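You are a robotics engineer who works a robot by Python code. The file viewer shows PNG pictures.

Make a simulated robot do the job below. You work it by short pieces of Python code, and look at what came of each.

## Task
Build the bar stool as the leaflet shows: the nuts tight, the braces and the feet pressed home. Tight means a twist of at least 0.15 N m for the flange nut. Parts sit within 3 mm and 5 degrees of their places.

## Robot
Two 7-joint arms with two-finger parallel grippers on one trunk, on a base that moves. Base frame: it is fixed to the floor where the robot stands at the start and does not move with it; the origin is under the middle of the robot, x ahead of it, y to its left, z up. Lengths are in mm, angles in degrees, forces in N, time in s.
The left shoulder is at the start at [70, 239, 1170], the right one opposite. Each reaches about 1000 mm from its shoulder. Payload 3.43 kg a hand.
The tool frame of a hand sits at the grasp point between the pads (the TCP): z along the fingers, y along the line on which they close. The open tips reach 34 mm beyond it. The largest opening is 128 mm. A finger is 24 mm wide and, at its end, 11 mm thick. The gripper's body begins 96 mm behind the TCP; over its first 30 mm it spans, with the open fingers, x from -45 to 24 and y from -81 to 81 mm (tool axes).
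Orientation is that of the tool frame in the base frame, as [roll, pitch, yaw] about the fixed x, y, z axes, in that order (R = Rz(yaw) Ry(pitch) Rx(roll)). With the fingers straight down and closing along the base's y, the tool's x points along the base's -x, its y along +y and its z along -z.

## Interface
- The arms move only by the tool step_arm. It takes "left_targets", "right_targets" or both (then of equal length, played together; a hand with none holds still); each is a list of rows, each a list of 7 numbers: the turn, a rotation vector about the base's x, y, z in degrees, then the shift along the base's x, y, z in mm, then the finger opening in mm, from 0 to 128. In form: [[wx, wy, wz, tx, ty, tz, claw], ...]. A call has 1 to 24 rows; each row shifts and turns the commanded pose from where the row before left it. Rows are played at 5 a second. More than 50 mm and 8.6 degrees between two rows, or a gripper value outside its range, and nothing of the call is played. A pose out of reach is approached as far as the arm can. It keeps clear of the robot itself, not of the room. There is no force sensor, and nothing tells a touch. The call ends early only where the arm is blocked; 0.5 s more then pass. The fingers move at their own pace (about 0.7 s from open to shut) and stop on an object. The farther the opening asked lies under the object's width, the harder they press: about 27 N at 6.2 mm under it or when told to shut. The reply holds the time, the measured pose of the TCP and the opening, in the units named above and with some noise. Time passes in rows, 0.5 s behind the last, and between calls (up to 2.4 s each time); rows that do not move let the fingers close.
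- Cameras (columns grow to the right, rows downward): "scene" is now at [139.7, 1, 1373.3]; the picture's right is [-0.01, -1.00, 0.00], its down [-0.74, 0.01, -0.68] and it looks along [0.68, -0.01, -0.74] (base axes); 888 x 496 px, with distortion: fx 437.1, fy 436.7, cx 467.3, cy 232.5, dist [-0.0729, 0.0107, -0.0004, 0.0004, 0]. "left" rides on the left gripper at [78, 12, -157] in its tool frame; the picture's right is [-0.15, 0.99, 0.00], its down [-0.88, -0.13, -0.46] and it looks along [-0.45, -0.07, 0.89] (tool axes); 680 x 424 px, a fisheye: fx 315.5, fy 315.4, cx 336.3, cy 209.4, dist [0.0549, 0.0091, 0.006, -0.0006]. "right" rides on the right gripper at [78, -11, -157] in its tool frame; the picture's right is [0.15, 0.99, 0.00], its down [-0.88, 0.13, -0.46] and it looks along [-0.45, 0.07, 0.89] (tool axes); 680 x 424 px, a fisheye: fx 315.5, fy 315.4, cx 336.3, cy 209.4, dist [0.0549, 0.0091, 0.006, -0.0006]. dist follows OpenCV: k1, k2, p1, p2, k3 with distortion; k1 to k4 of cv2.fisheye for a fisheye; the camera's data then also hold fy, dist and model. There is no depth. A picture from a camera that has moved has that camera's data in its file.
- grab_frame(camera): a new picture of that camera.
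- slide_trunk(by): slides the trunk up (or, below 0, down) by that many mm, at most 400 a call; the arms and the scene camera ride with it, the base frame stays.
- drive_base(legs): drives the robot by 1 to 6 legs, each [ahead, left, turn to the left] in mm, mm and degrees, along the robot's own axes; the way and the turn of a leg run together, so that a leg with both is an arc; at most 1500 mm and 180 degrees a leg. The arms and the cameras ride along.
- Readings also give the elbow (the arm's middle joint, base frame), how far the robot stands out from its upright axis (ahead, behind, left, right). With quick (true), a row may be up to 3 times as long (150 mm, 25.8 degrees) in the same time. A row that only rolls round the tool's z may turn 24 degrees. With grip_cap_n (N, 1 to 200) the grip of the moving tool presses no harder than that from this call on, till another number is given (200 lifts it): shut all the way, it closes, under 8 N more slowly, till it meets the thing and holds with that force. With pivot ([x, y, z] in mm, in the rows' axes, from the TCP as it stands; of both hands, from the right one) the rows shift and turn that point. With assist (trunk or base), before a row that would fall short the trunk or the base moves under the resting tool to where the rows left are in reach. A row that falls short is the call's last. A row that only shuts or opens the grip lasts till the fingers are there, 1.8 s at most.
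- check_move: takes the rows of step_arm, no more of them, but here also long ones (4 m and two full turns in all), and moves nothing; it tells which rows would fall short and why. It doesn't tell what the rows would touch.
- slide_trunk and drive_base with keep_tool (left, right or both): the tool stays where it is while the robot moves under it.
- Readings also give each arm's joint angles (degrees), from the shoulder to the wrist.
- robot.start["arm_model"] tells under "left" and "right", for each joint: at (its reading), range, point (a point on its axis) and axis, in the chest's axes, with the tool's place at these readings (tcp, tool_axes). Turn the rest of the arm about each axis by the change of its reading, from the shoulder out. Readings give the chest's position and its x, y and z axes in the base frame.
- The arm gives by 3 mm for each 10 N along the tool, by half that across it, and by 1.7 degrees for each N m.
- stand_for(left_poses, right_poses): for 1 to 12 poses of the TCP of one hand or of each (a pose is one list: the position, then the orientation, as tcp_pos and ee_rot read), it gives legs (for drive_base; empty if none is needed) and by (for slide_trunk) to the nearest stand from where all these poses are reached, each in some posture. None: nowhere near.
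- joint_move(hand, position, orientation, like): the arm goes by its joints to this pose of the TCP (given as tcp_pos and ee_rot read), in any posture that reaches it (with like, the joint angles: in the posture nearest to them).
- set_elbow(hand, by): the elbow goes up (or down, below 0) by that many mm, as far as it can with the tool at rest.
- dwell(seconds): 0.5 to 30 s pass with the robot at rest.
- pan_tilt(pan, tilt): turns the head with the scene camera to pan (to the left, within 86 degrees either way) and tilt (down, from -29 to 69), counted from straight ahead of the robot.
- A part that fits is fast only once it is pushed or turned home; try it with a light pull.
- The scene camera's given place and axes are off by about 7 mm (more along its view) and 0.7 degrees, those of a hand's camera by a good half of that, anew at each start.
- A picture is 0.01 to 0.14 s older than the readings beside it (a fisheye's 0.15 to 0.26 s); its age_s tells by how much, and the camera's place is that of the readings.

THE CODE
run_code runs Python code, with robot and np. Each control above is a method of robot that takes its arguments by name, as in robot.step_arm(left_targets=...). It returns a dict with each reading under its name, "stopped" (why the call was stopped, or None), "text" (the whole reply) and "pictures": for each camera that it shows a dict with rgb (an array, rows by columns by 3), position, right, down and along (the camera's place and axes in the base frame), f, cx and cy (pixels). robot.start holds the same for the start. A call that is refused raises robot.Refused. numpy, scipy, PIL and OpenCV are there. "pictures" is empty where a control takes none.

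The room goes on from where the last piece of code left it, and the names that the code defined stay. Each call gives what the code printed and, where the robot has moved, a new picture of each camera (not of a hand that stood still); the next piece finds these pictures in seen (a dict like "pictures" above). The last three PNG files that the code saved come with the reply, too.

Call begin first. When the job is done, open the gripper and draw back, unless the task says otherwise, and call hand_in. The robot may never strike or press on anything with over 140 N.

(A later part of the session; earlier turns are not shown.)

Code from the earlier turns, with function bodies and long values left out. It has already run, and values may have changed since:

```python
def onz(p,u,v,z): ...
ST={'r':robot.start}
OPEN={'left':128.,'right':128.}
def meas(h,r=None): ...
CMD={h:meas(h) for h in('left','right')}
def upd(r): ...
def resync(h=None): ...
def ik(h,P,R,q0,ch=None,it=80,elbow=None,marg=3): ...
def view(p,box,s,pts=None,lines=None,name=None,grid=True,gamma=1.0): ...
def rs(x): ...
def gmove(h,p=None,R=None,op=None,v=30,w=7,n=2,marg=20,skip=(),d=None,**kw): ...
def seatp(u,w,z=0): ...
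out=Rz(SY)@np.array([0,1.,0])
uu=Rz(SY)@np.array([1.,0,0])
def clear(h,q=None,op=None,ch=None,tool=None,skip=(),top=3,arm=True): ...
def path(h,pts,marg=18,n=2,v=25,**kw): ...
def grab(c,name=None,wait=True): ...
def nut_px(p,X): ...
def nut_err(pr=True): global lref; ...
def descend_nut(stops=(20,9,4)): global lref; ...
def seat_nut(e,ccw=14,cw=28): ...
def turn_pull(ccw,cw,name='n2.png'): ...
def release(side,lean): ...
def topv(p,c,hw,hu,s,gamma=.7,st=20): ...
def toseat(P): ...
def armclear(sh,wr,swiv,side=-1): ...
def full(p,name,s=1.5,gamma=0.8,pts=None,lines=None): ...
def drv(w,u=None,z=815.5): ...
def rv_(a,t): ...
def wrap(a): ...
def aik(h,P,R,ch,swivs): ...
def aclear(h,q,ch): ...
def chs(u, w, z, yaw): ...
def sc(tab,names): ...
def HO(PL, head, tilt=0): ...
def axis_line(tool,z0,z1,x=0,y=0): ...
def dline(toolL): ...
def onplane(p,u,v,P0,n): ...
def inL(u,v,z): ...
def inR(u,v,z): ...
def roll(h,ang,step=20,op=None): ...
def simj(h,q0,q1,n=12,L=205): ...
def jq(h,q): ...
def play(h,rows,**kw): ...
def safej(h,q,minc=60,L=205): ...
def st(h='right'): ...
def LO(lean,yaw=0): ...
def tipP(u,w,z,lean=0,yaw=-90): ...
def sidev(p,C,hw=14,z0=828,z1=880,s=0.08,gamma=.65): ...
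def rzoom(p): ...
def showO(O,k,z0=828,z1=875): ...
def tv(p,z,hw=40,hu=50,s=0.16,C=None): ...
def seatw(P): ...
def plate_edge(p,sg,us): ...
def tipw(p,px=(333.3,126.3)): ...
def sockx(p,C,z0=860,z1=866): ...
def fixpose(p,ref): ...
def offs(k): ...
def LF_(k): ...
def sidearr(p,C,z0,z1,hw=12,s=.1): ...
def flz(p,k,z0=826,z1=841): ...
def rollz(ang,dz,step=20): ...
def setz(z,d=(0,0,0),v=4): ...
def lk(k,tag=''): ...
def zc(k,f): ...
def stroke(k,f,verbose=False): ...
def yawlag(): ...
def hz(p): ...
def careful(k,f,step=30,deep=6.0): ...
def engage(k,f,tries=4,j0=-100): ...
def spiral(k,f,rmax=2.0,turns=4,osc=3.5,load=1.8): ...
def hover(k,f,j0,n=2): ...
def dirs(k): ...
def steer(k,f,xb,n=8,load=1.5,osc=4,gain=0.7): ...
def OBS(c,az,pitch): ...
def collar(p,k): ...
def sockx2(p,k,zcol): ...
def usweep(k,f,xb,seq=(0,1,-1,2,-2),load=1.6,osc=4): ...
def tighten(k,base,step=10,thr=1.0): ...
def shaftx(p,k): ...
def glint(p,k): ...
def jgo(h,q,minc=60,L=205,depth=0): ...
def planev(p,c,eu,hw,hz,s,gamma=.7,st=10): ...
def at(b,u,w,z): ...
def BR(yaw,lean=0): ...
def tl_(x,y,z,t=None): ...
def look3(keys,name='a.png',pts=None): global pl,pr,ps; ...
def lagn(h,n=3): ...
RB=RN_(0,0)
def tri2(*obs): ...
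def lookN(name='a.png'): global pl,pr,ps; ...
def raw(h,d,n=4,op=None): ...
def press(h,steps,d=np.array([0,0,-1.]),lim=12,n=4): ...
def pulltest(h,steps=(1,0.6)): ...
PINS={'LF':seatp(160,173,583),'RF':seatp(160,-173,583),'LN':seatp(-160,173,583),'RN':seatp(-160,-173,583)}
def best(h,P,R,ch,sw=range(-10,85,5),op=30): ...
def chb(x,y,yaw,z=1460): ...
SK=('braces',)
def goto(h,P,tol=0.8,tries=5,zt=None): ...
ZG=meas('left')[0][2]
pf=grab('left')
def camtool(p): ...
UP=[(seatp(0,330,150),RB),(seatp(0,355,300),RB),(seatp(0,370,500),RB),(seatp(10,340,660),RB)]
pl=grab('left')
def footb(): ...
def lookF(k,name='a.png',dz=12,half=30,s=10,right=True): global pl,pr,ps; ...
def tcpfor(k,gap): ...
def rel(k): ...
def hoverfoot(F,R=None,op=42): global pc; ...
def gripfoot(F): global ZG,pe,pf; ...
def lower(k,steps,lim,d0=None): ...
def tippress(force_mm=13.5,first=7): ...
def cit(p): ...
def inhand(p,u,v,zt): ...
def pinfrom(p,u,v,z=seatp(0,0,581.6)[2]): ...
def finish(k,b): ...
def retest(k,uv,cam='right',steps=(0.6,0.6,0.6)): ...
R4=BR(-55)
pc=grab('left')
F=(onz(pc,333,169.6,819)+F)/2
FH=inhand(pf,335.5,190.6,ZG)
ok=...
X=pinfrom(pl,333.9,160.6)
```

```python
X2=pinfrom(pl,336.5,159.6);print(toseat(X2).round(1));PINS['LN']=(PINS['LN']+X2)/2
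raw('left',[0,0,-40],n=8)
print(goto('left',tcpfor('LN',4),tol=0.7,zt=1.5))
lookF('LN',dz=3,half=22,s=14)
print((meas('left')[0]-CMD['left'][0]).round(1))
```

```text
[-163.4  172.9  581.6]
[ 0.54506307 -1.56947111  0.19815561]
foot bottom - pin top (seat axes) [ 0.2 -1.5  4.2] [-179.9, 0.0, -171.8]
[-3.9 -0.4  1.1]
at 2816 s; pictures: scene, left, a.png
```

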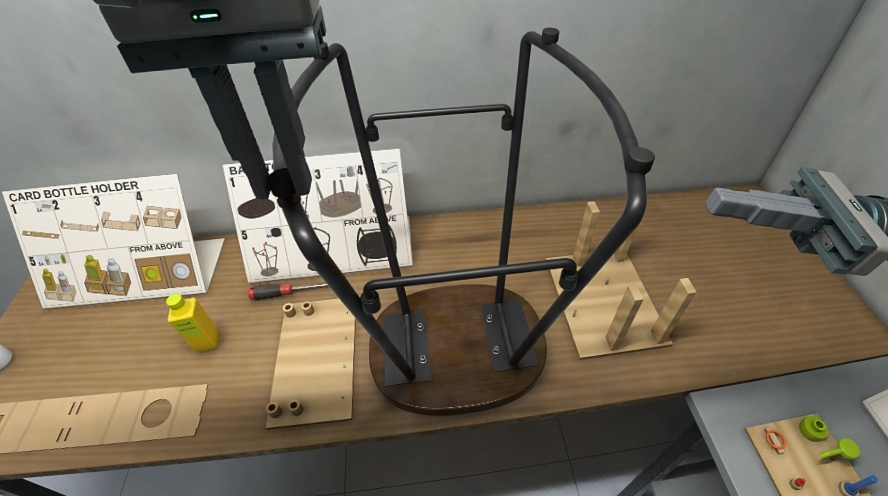

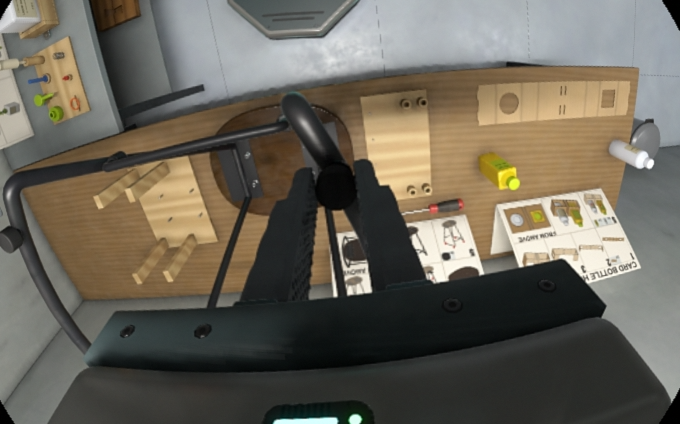

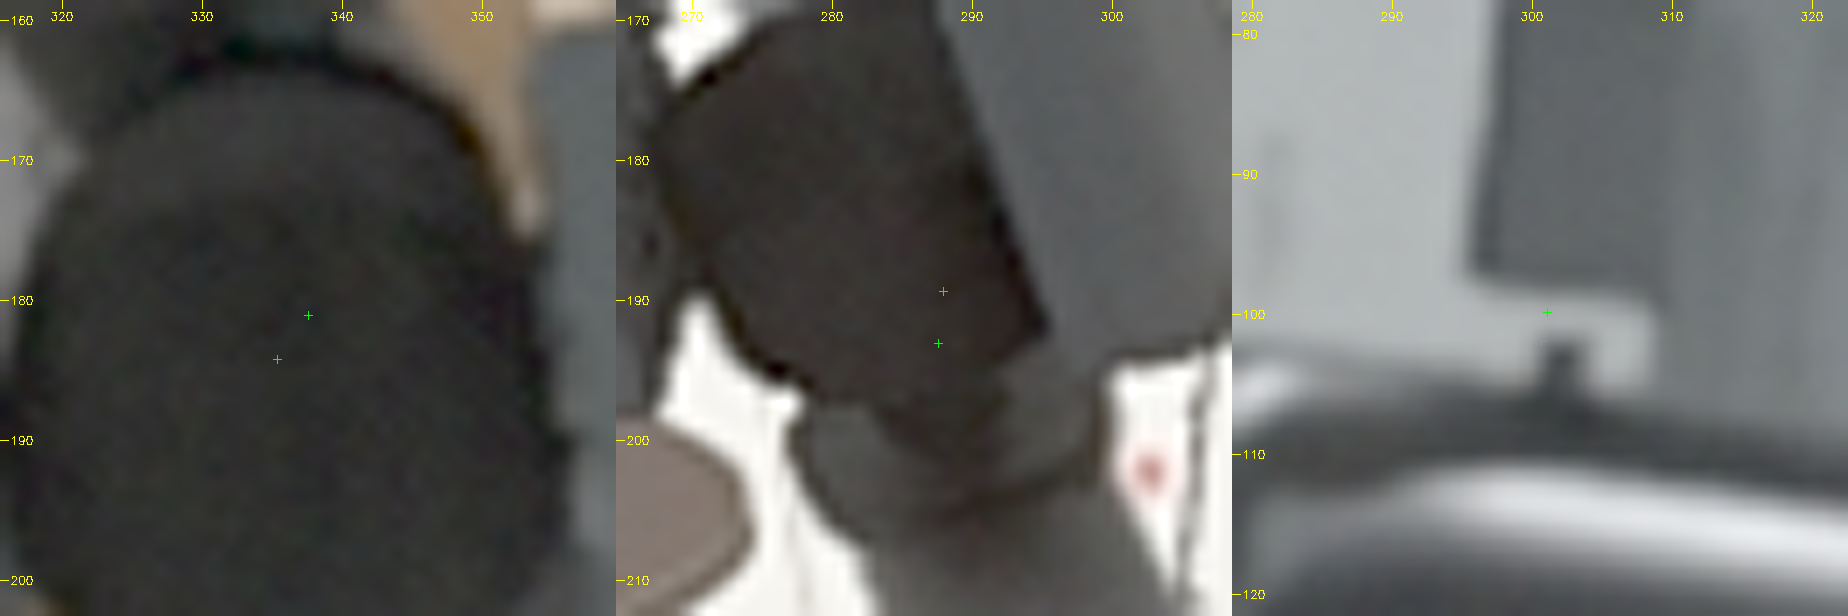

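```python
raw('left',-uu*0.6+out*1.0,n=3);print(rel('LN'))
lower('LN',[2,2,2,2,2,2],lim=3.6)
lookF('LN',dz=0,half=22,s=14)
```

```text
[ 0.1 -0.2  5.9]
  lag [-5.5  1.1  1.6] rel [-1.8  1.2  2.7] [-179.9, 0.0, -171.8] 24.8 None
  lag [-5.5  1.3  1.9] rel [-1.8  1.4  1. ] [-179.9, 0.0, -171.8] 24.8 None
  lag [-4.9  0.5  2.2] rel [-1.3  0.5 -0.7] [-179.9, 0.0, -171.8] 24.8 None
  lag [-4.1 -0.2  1.7] rel [-0.5 -0.3 -3.2] [-179.9, 0.1, -171.8] 24.8 None
  lag [-3.4 -0.   0.7] rel [ 0.2 -0.2 -6.2] [-179.9, 0.1, -171.8] 24.8 None
  lag [-3.7  0.2  2.4] rel [-0.1  0.1 -6.5] [-179.9, 0.0, -171.8] 24.7 None
foot bottom - pin top (seat axes) [-0.   0.2 -6.5] [-179.9, 0.3, -171.7]
at 2823 s; pictures: scene, left, a.png
```

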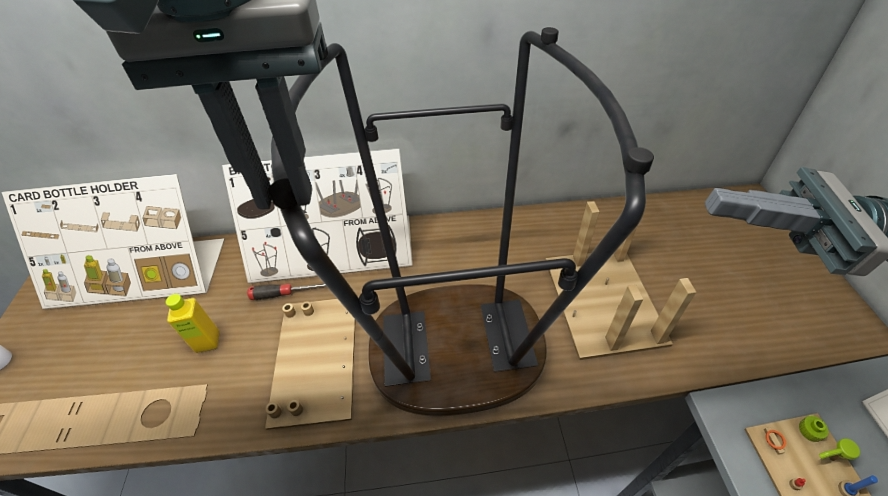

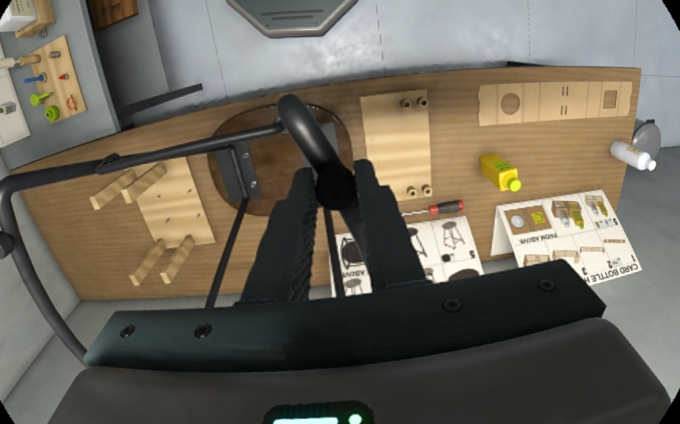

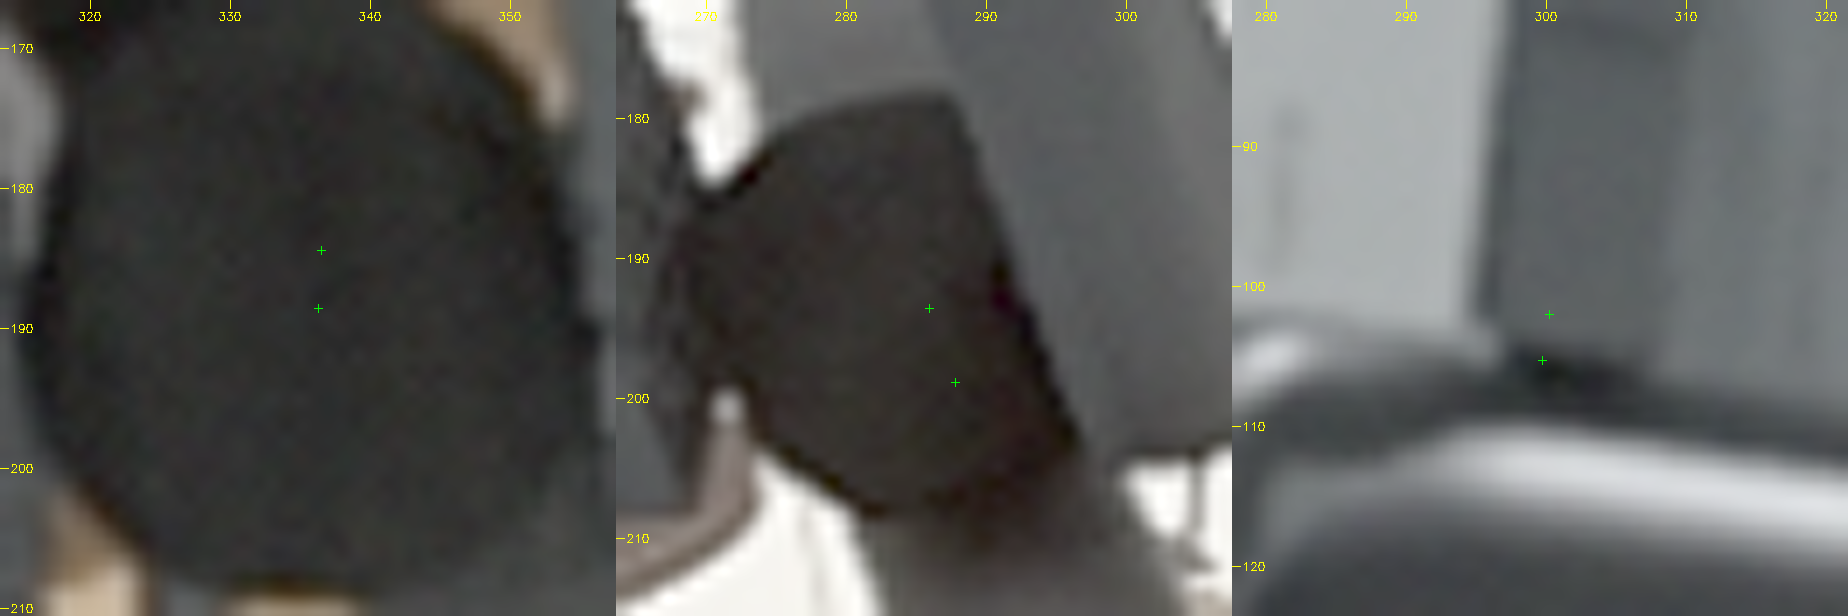

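```python
_pt=pulltest
def pulltest(h,steps=None): return _pt(h,(0.6,0.6,0.6))
finish('LN',1.7)
lookF('LN',dz=3,half=22,s=14)
```

```text
grip push [-0.2  0.2 -6.6] [-4.   0.3  8.1]
 base 1.8 [-164.3  172.   634.8]
  N -6 [-165.4  172.3  625.6] None
  N 8 [-165.5  172.3  625.6] None
  N 17 [-165.6  172.1  625.5] None
  N 27 [-165.7  172.1  625.5] None
  N 34 [-165.8  172.1  625.5] None
  N 40 [-165.9  172.2  625.4] None
  N 47 [-165.9  172.1  625.4] None
[-0.41235454  0.13560607 -0.2       ]
 grip 24.8 [-163.3  171.   611.4]
  pull 0.6 [0. 0. 0.]
  pull 1.2 [0.2 0.  0. ]
  pull 1.7999999999999998 [0.2 0.1 0. ]
holds True
 base 1.0 [-162.   172.3  633.9]
  N 3 [-163.8  171.4  628.1] None
  N 12 [-163.6  170.3  626.8] None
  N 22 [-163.7  170.5  626.8] None
  N 32 [-163.8  170.8  626.7] None
  N 38 [-163.5  173.   626.6] None
  N 45 [-163.6  172.9  626.6] None
foot bottom - pin top (seat axes) [ 2.   0.7 44.5] [179.8, 0.0, -171.5]
at 2874 s; pictures: scene, left, a.png
```

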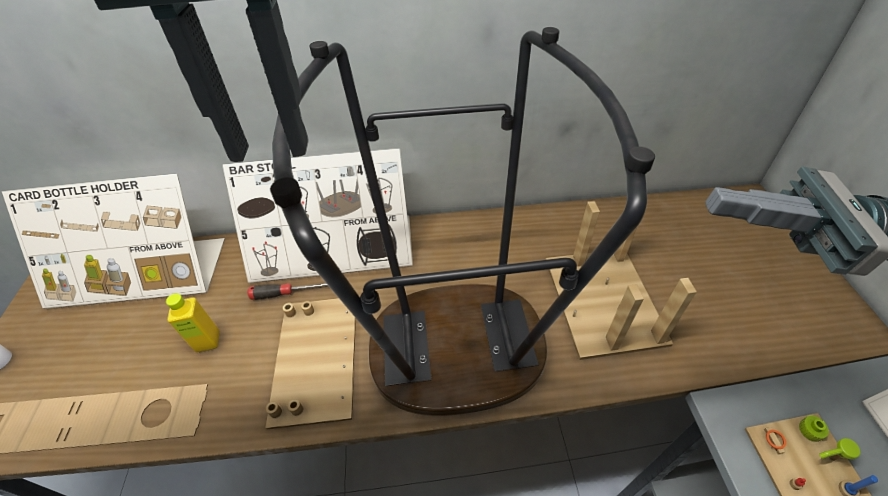

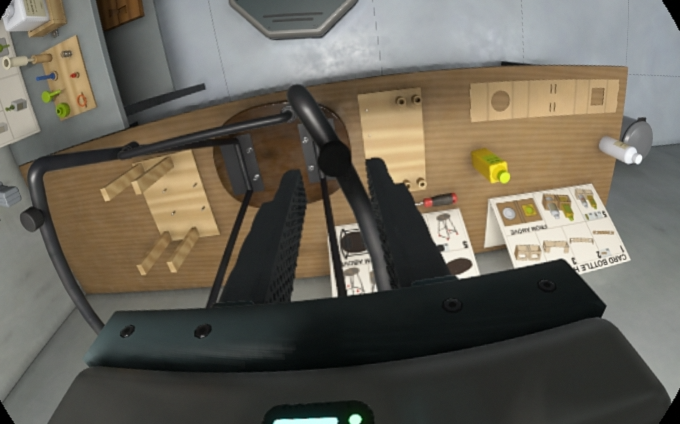

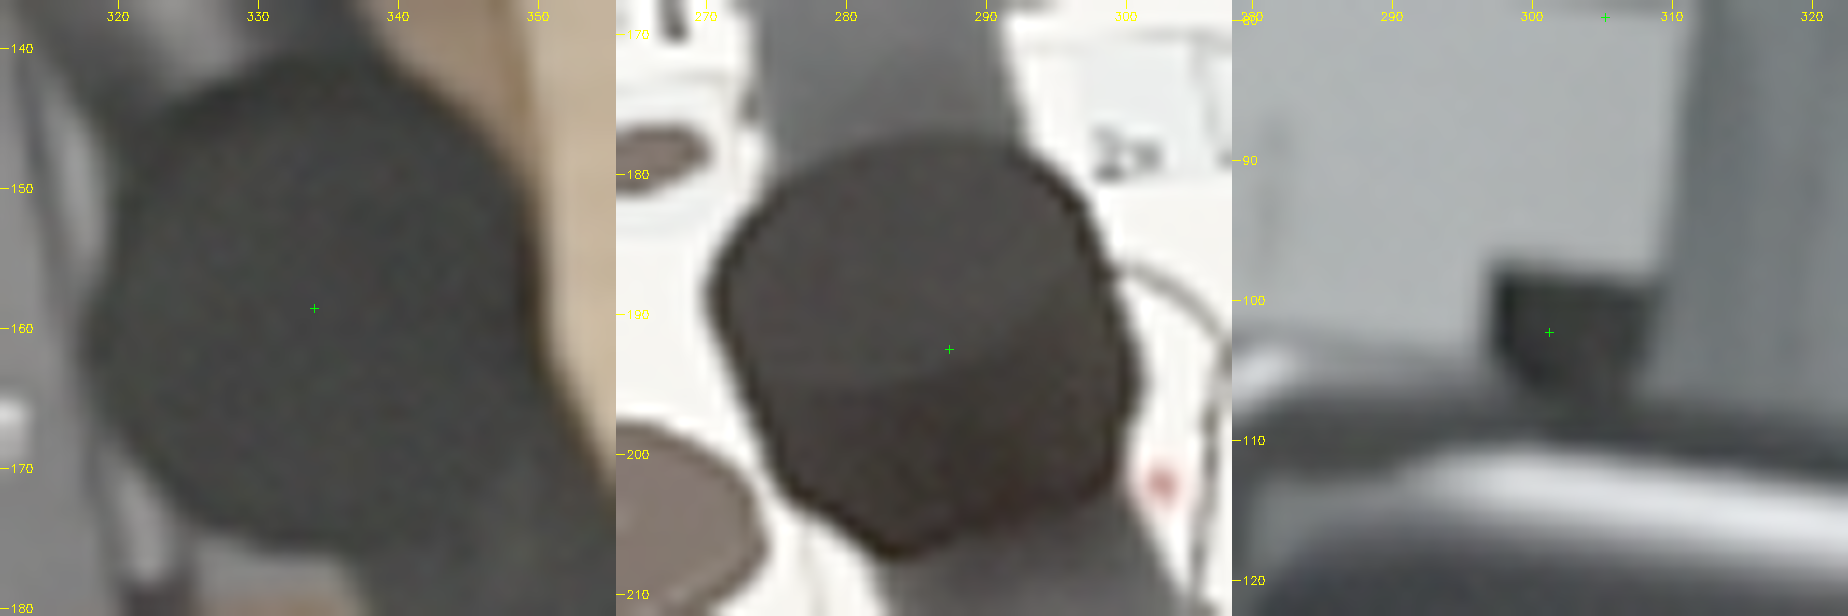

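```python
raw('left',[0,0,25],op=0,n=5)
def bracepress(u):
    b=[]
    for i in range(3):
        raw('left',[0,0,-1],n=3);b.append((meas('left')[0]-CMD['left'][0]))
    b=np.mean(b,0);t=toseat(CMD['left'][0]+b);print('at',t.round(1))
    raw('left',uu*(u-t[0])+[0,0,497-t[2]],n=5)
    for s in [6,5,3,2,2,1.5]:
        r=raw('left',[0,0,-s],n=4);lag=(meas('left')[0]-CMD['left'][0])[2]-b[2]
        print('  N',round(lag*3.33),toseat(meas('left')[0]).round(1),r['stopped'])
        if lag>=15.3 or r['stopped']: break
    r=robot.dwell(seconds=0.7);upd(r)
    raw('left',[0,0,45],n=10)
ok=path('left',[(seatp(-140,100,690),RB),(seatp(-130,15,680),RB),(seatp(-130,5,660),BR(-90)),(seatp(-176,2,560),BR(-90)),(seatp(-176,2,512),BR(-90))],skip=SK)
if ok:
    bracepress(-179.5)
    lookN()
```

```text
[-143.  101.  693.] elb [-210.  434.  890.] [(103, ('finger', 'frame1')), (214, ('body', 'frame1'))]
[-136.   16.  680.] elb [-192.  350.  895.] [(155, ('finger', 'frame1')), (181, ('finger', 'frame2'))]
[-135.    6.  662.] elb [-142.  336.  820.] [(155, ('finger', 'frame1')), (165, ('finger', 'frame2'))]
[-180.    4.  561.] elb [-126.  336.  780.] [(126, ('finger', 'frame1')), (133, ('finger', 'frame2'))]
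[-186.    2.  512.] elb [-116.  336.  751.] [(100, ('cam', 'frame1')), (104, ('finger', 'frame1'))]
at [-182.1    2.5  510.5]
  N 14 [-178.3   -0.1  495.3] None
  N 31 [-178.4   -0.1  495.2] None
  N 40 [-178.5    0.   495.1] None
  N 47 [-178.5    0.   495.1] None
  N 53 [-178.6    0.1  495. ] None
at 2905 s; pictures: scene, left, a.png
```

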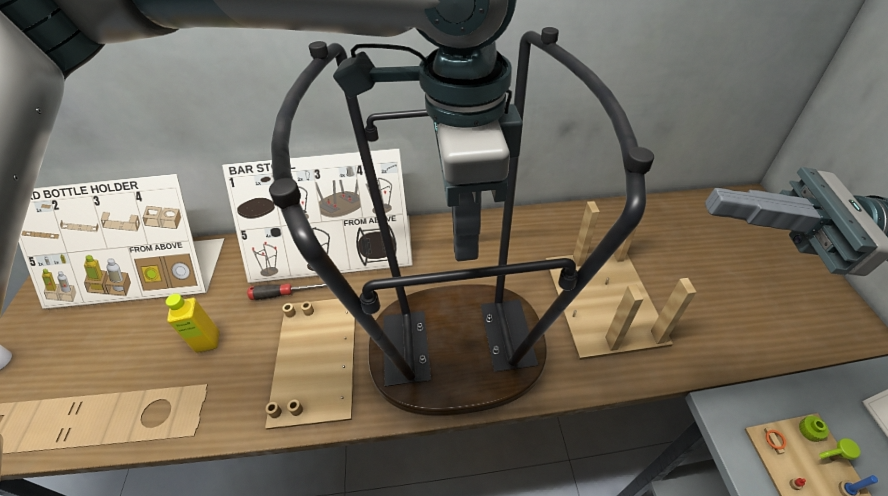

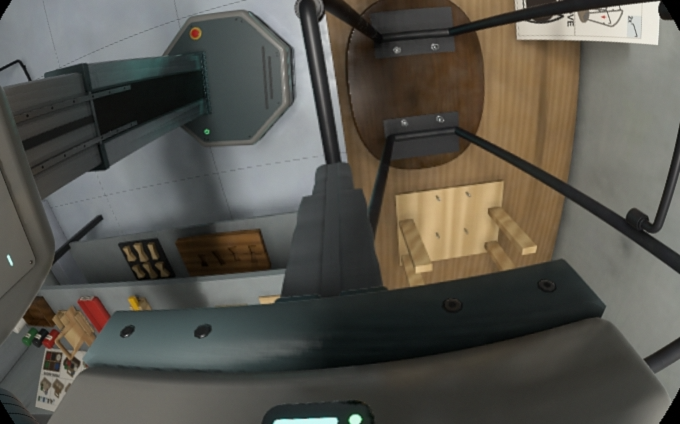

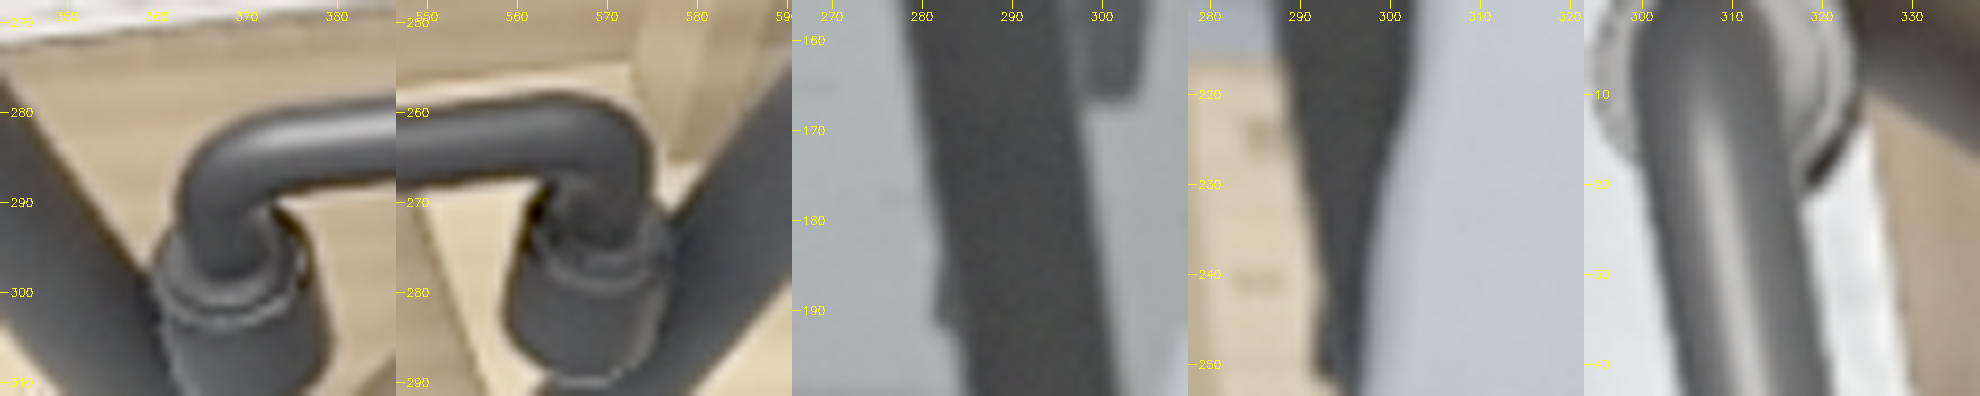

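```python
ok=path('left',[(seatp(-140,10,570),BR(-90)),(seatp(-60,25,600),BR(-90))],skip=SK)
r1=gmove('right',d=-out*25,marg=25);print(toseat(meas('right')[0]))
if ok and r1 is not None:
    r=robot.drive_base(legs=[[120,0,0]]);upd(r);print(r['stopped']);resync()
    print(ST['r']['chest position'],toseat(meas('left')[0]),toseat(meas('right')[0]),clear('left'),clear('right'))
    ok=path('left',[(seatp(150,3,545),BR(-90)),(seatp(180,2,513),BR(-90))],skip=SK)
    if ok:
        bracepress(178.8)
        look3(['LF','RF'])
```

```text
[-146.   10.  572.] elb [-127.  349.  782.] [(128, ('finger', 'frame1')), (146, ('finger', 'frame2'))]
[-65.  26. 599.] elb [-126.  359.  780.] [(148, ('finger', 'frame1')), (170, ('upper', 'frame1'))]
[-185.02543025 -324.93118349  531.        ]
None
[165.0, -3.1, 1462.5] [ 58.67798022   5.85342577 598.7       ] [ -63.76940775 -343.73216772  531.1       ] [(117, ('upper', 'frame1')), (169, ('finger', 'frame1')), (172, ('elbow', 'frame1'))] [(101, ('finger', 'frame2')), (192, ('upper', 'frame2')), (230, ('body', 'frame2'))]
[147.   3. 546.] elb [ 13. 315. 740.] [(97, ('upper', 'frame1')), (122, ('finger', 'frame1'))]
[177.   4. 515.] elb [ 17. 305. 717.] [(86, ('upper', 'frame1')), (99, ('cam', 'frame1'))]
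at [178.2   2.3 512.6]
  N 14 [179.9   4.  495.2] None
  N 30 [179.8   4.1 495.1] None
  N 40 [179.8   4.1 495.1] None
  N 47 [179.7   4.1 495. ] None
  N 53 [179.7   4.1 495. ] None
at 2929 s; pictures: scene, right, left, a.png
```

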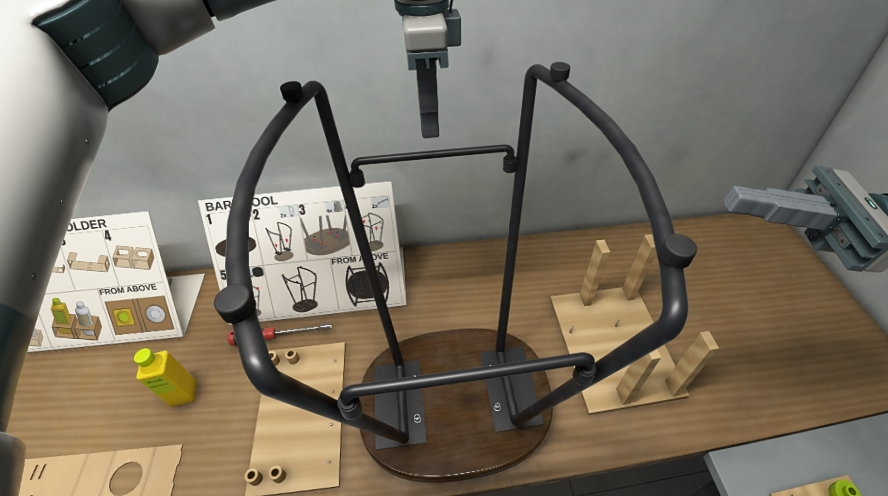

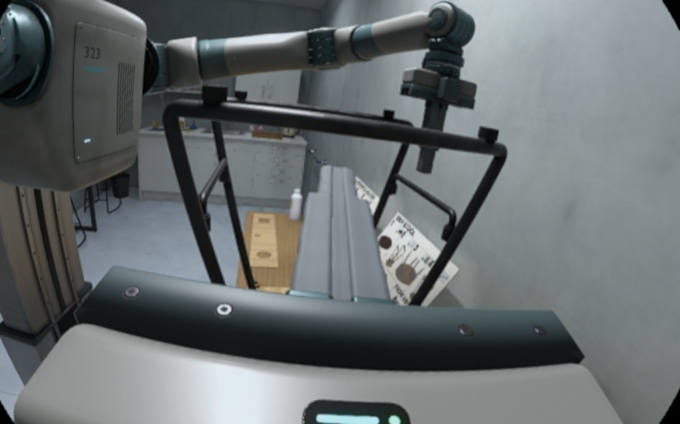

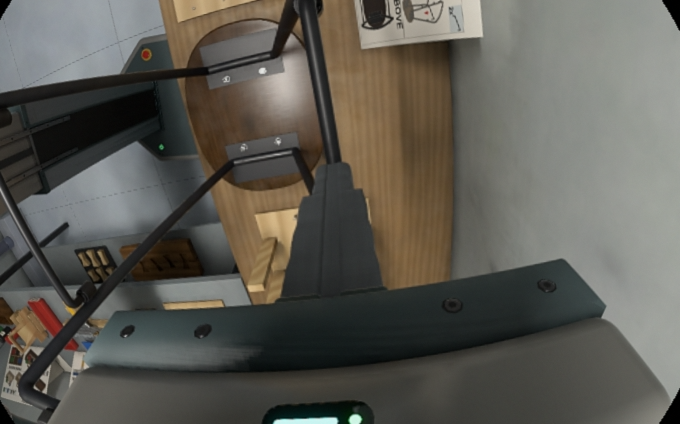

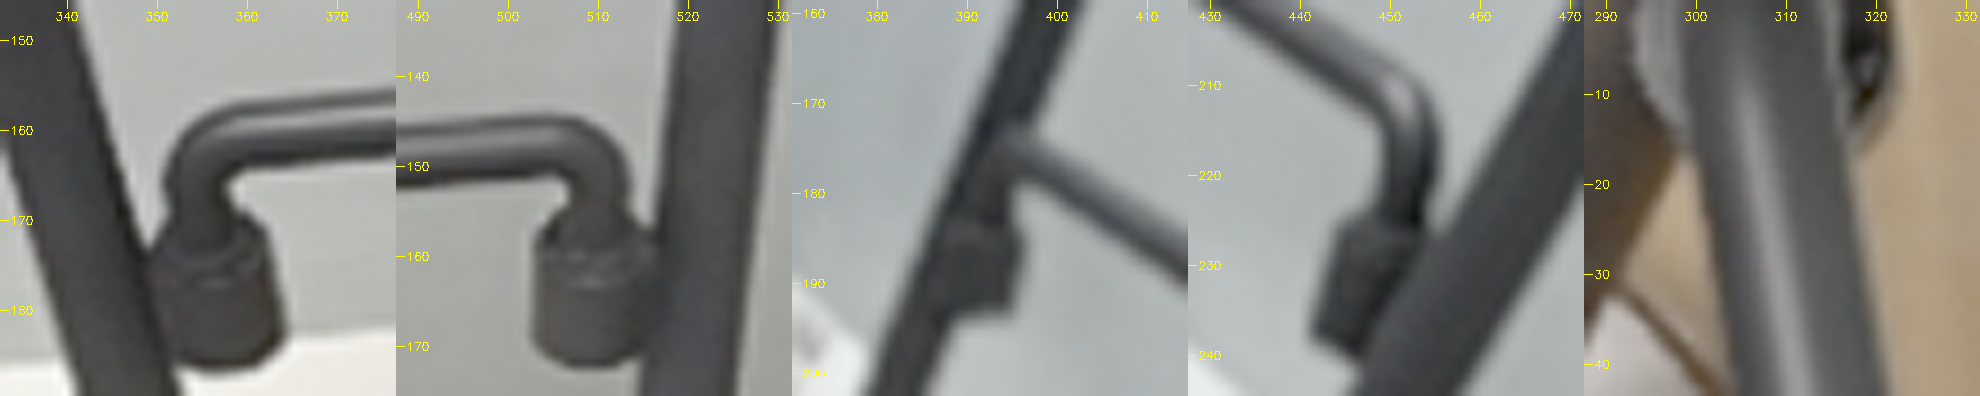

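```python
ok=path('left',[(seatp(120,20,610),BR(-90)),(seatp(60,25,690),BR(-90)),(seatp(70,20,700),RB)],skip=SK)
ptop=grab('left');full(ptop,'a.png')
NUT=None
if ok: ok=path('left',[(seatp(0,120,705),RB),(seatp(-15,280,705),RB),(seatp(0,370,690),RB)],skip=SK)
if ok:
    r=robot.drive_base(legs=[[-220,0,0]]);upd(r);print(r['stopped']);resync()
    r=robot.step_arm(left_targets=[[0,0,0,0,0,0,100]]*3,right_targets=[[0,0,0,0,0,0,100]]*3);upd(r);OPEN['left']=OPEN['right']=100
    print(ST['r']['left_opening'],ST['r']['right_opening'],toseat(meas('left')[0]).round(),toseat(meas('right')[0]).round(),clear('left'),clear('right'))
    ps=grab('scene');view(ps,(200,0,700,400),3,None,None,'b.png',gamma=.6)
```

```text
[120.  18. 613.] elb [ -1. 330. 775.] [(114, ('upper', 'frame1')), (138, ('finger', 'frame1'))]
[ 57.  24. 695.] elb [-32. 342. 844.] [(133, ('upper', 'frame1')), (178, ('finger', 'frame1'))]
[ 69.  20. 703.] elb [-74. 331. 898.] [(142, ('upper', 'frame1')), (184, ('finger', 'frame1'))]
[ -1. 123. 710.] elb [-112.  442.  901.] [(122, ('finger', 'frame1')), (157, ('upper', 'frame1'))]
[-18. 282. 709.] elb [-170.  569.  848.] [(119, ('finger', 'frame1')), (161, ('upper', 'frame1'))]
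[ -3. 370. 695.] elb [-196.  617.  803.] [(162, ('upper', 'frame1')), (172, ('finger', 'frame1'))]
None
100.5 100.5 [-218.  398.  696.] [-289. -314.  532.] [(184, ('finger', 'frame1')), (267, ('body', 'frame1')), (326, ('flange', 'frame1'))] [(124, ('finger', 'frame2')), (251, ('body', 'frame2')), (305, ('flange', 'frame2'))]
at 2958 s; pictures: scene, right, left, a.png, b.png
```

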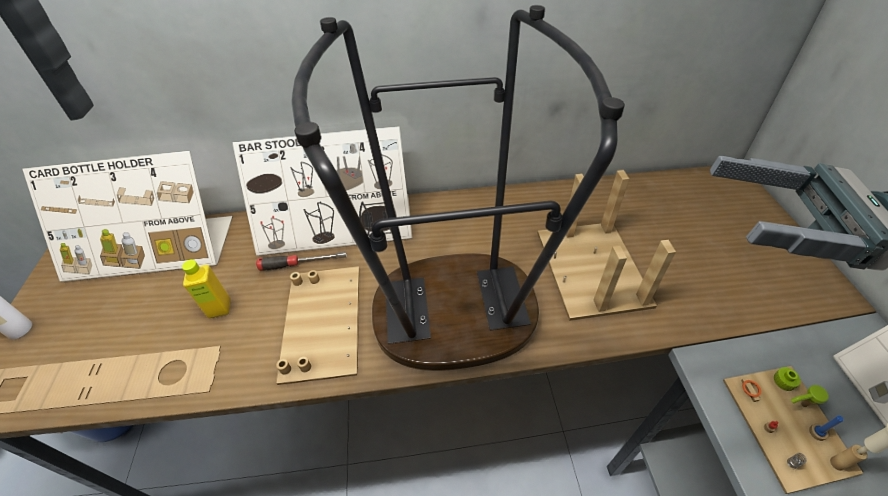

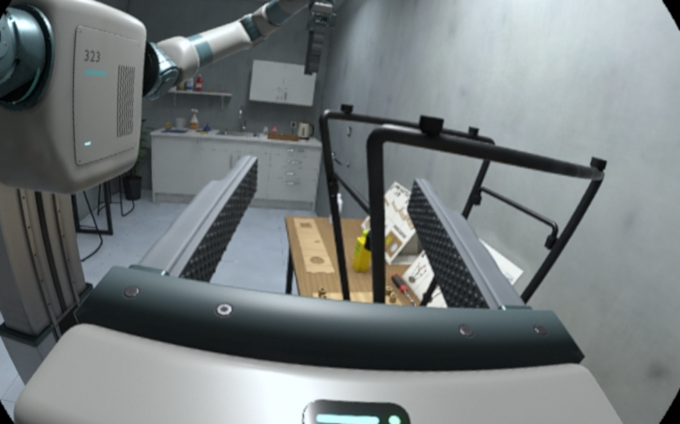

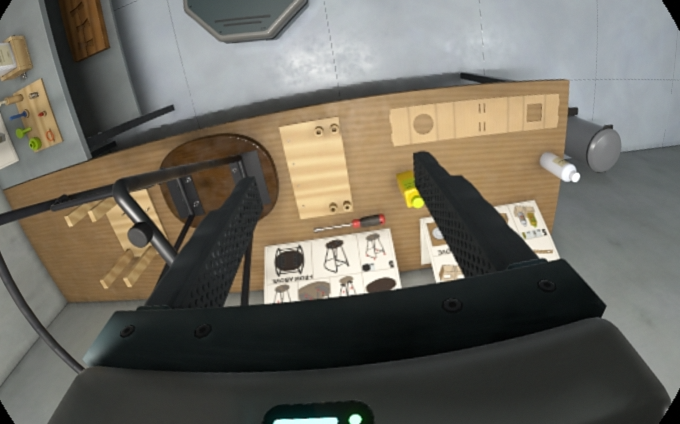

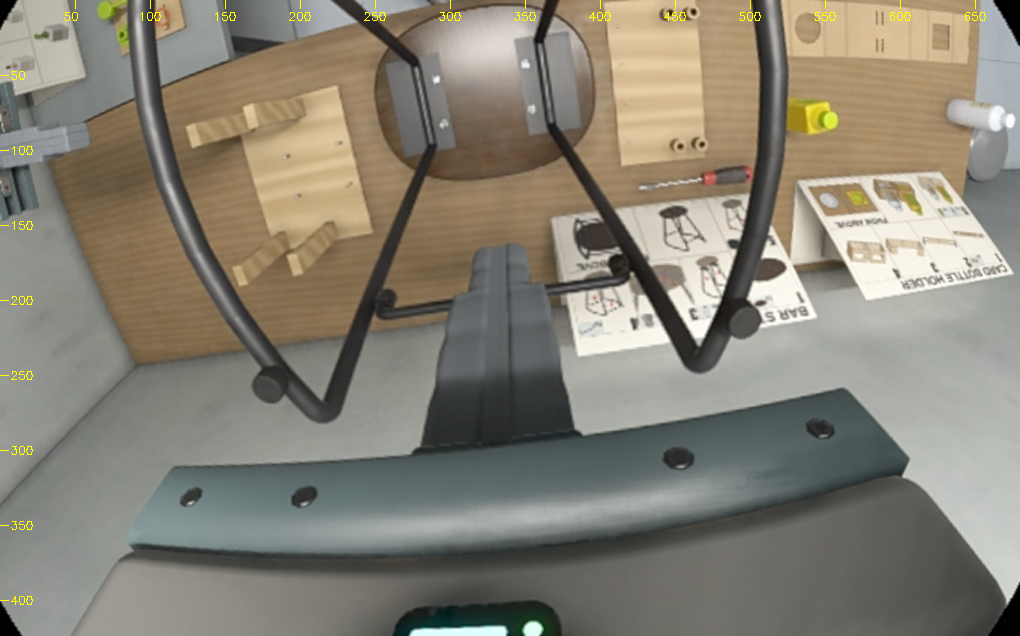

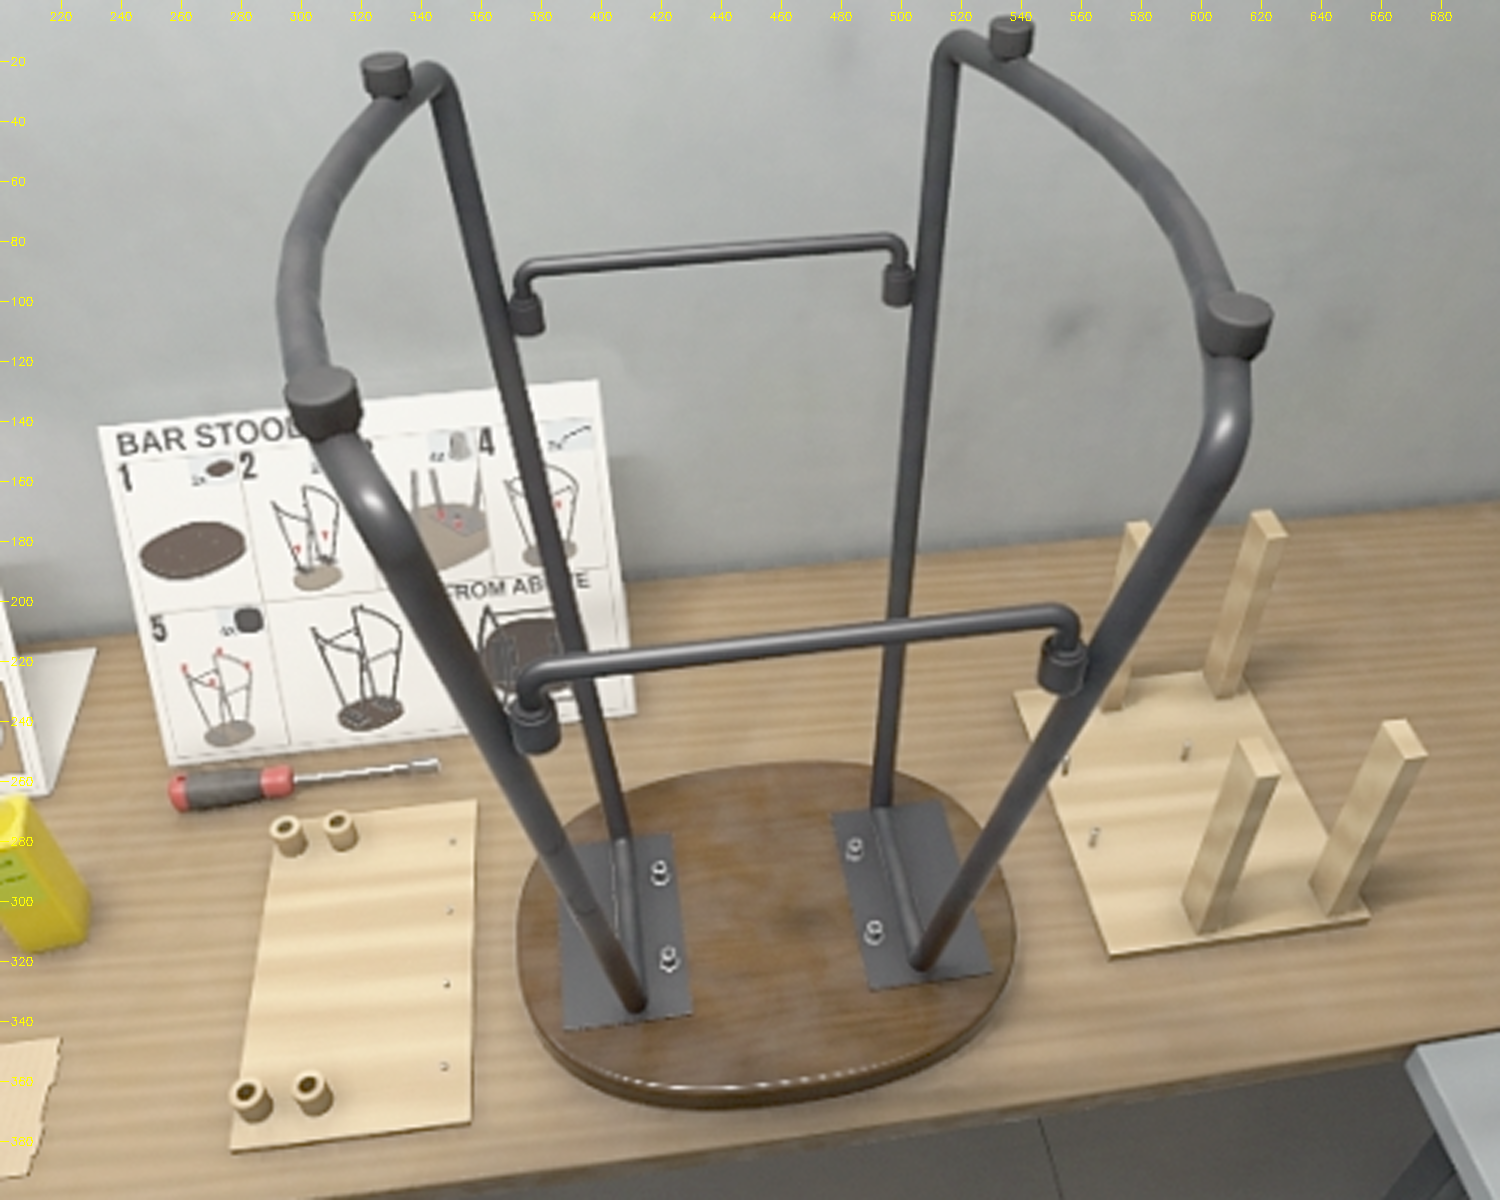

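```python
r=robot.drive_base(legs=[[-130,0,0]]);upd(r);print(r['stopped']);resync()
r=robot.dwell(seconds=2);upd(r)
print(ST['r']['left_opening'],ST['r']['right_opening'],clear('left'),clear('right'))
```

```text
None
100.5 100.5 [(250, ('finger', 'frame1')), (312, ('body', 'frame1')), (370, ('flange', 'frame1'))] [(173, ('finger', 'frame2')), (284, ('body', 'frame2')), (341, ('flange', 'frame2'))]
at 2963 s; pictures: scene, right, left
```

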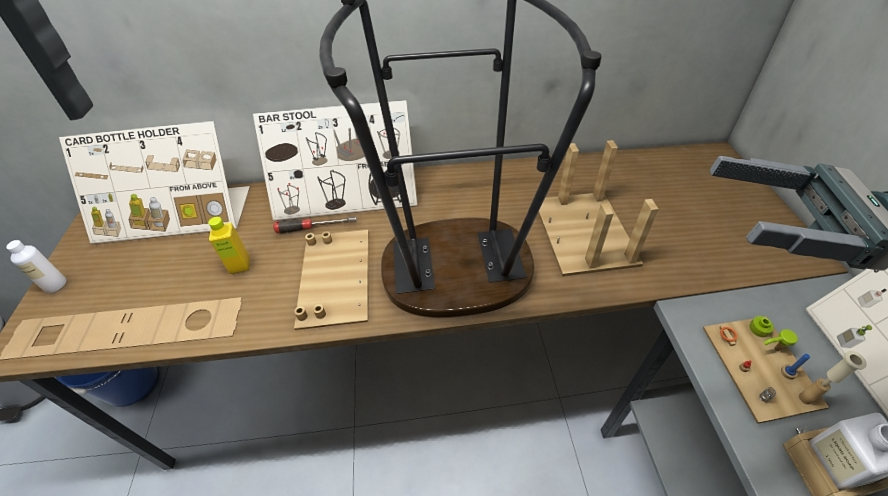

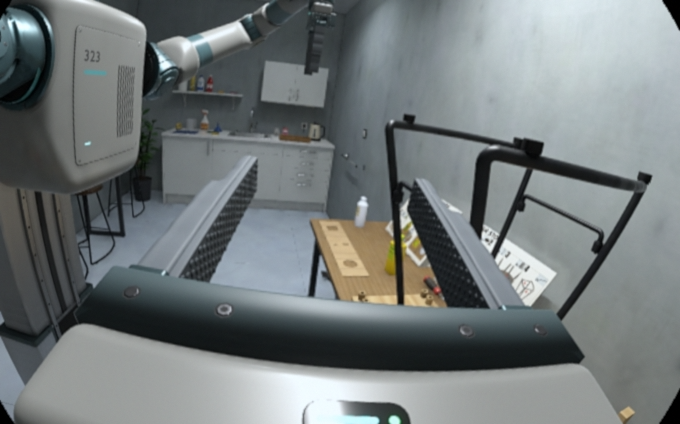

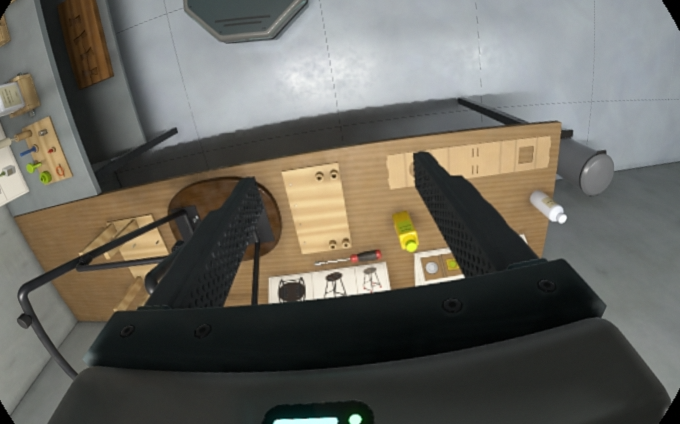

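Request:
hand_in()

```text
Handed in.
```

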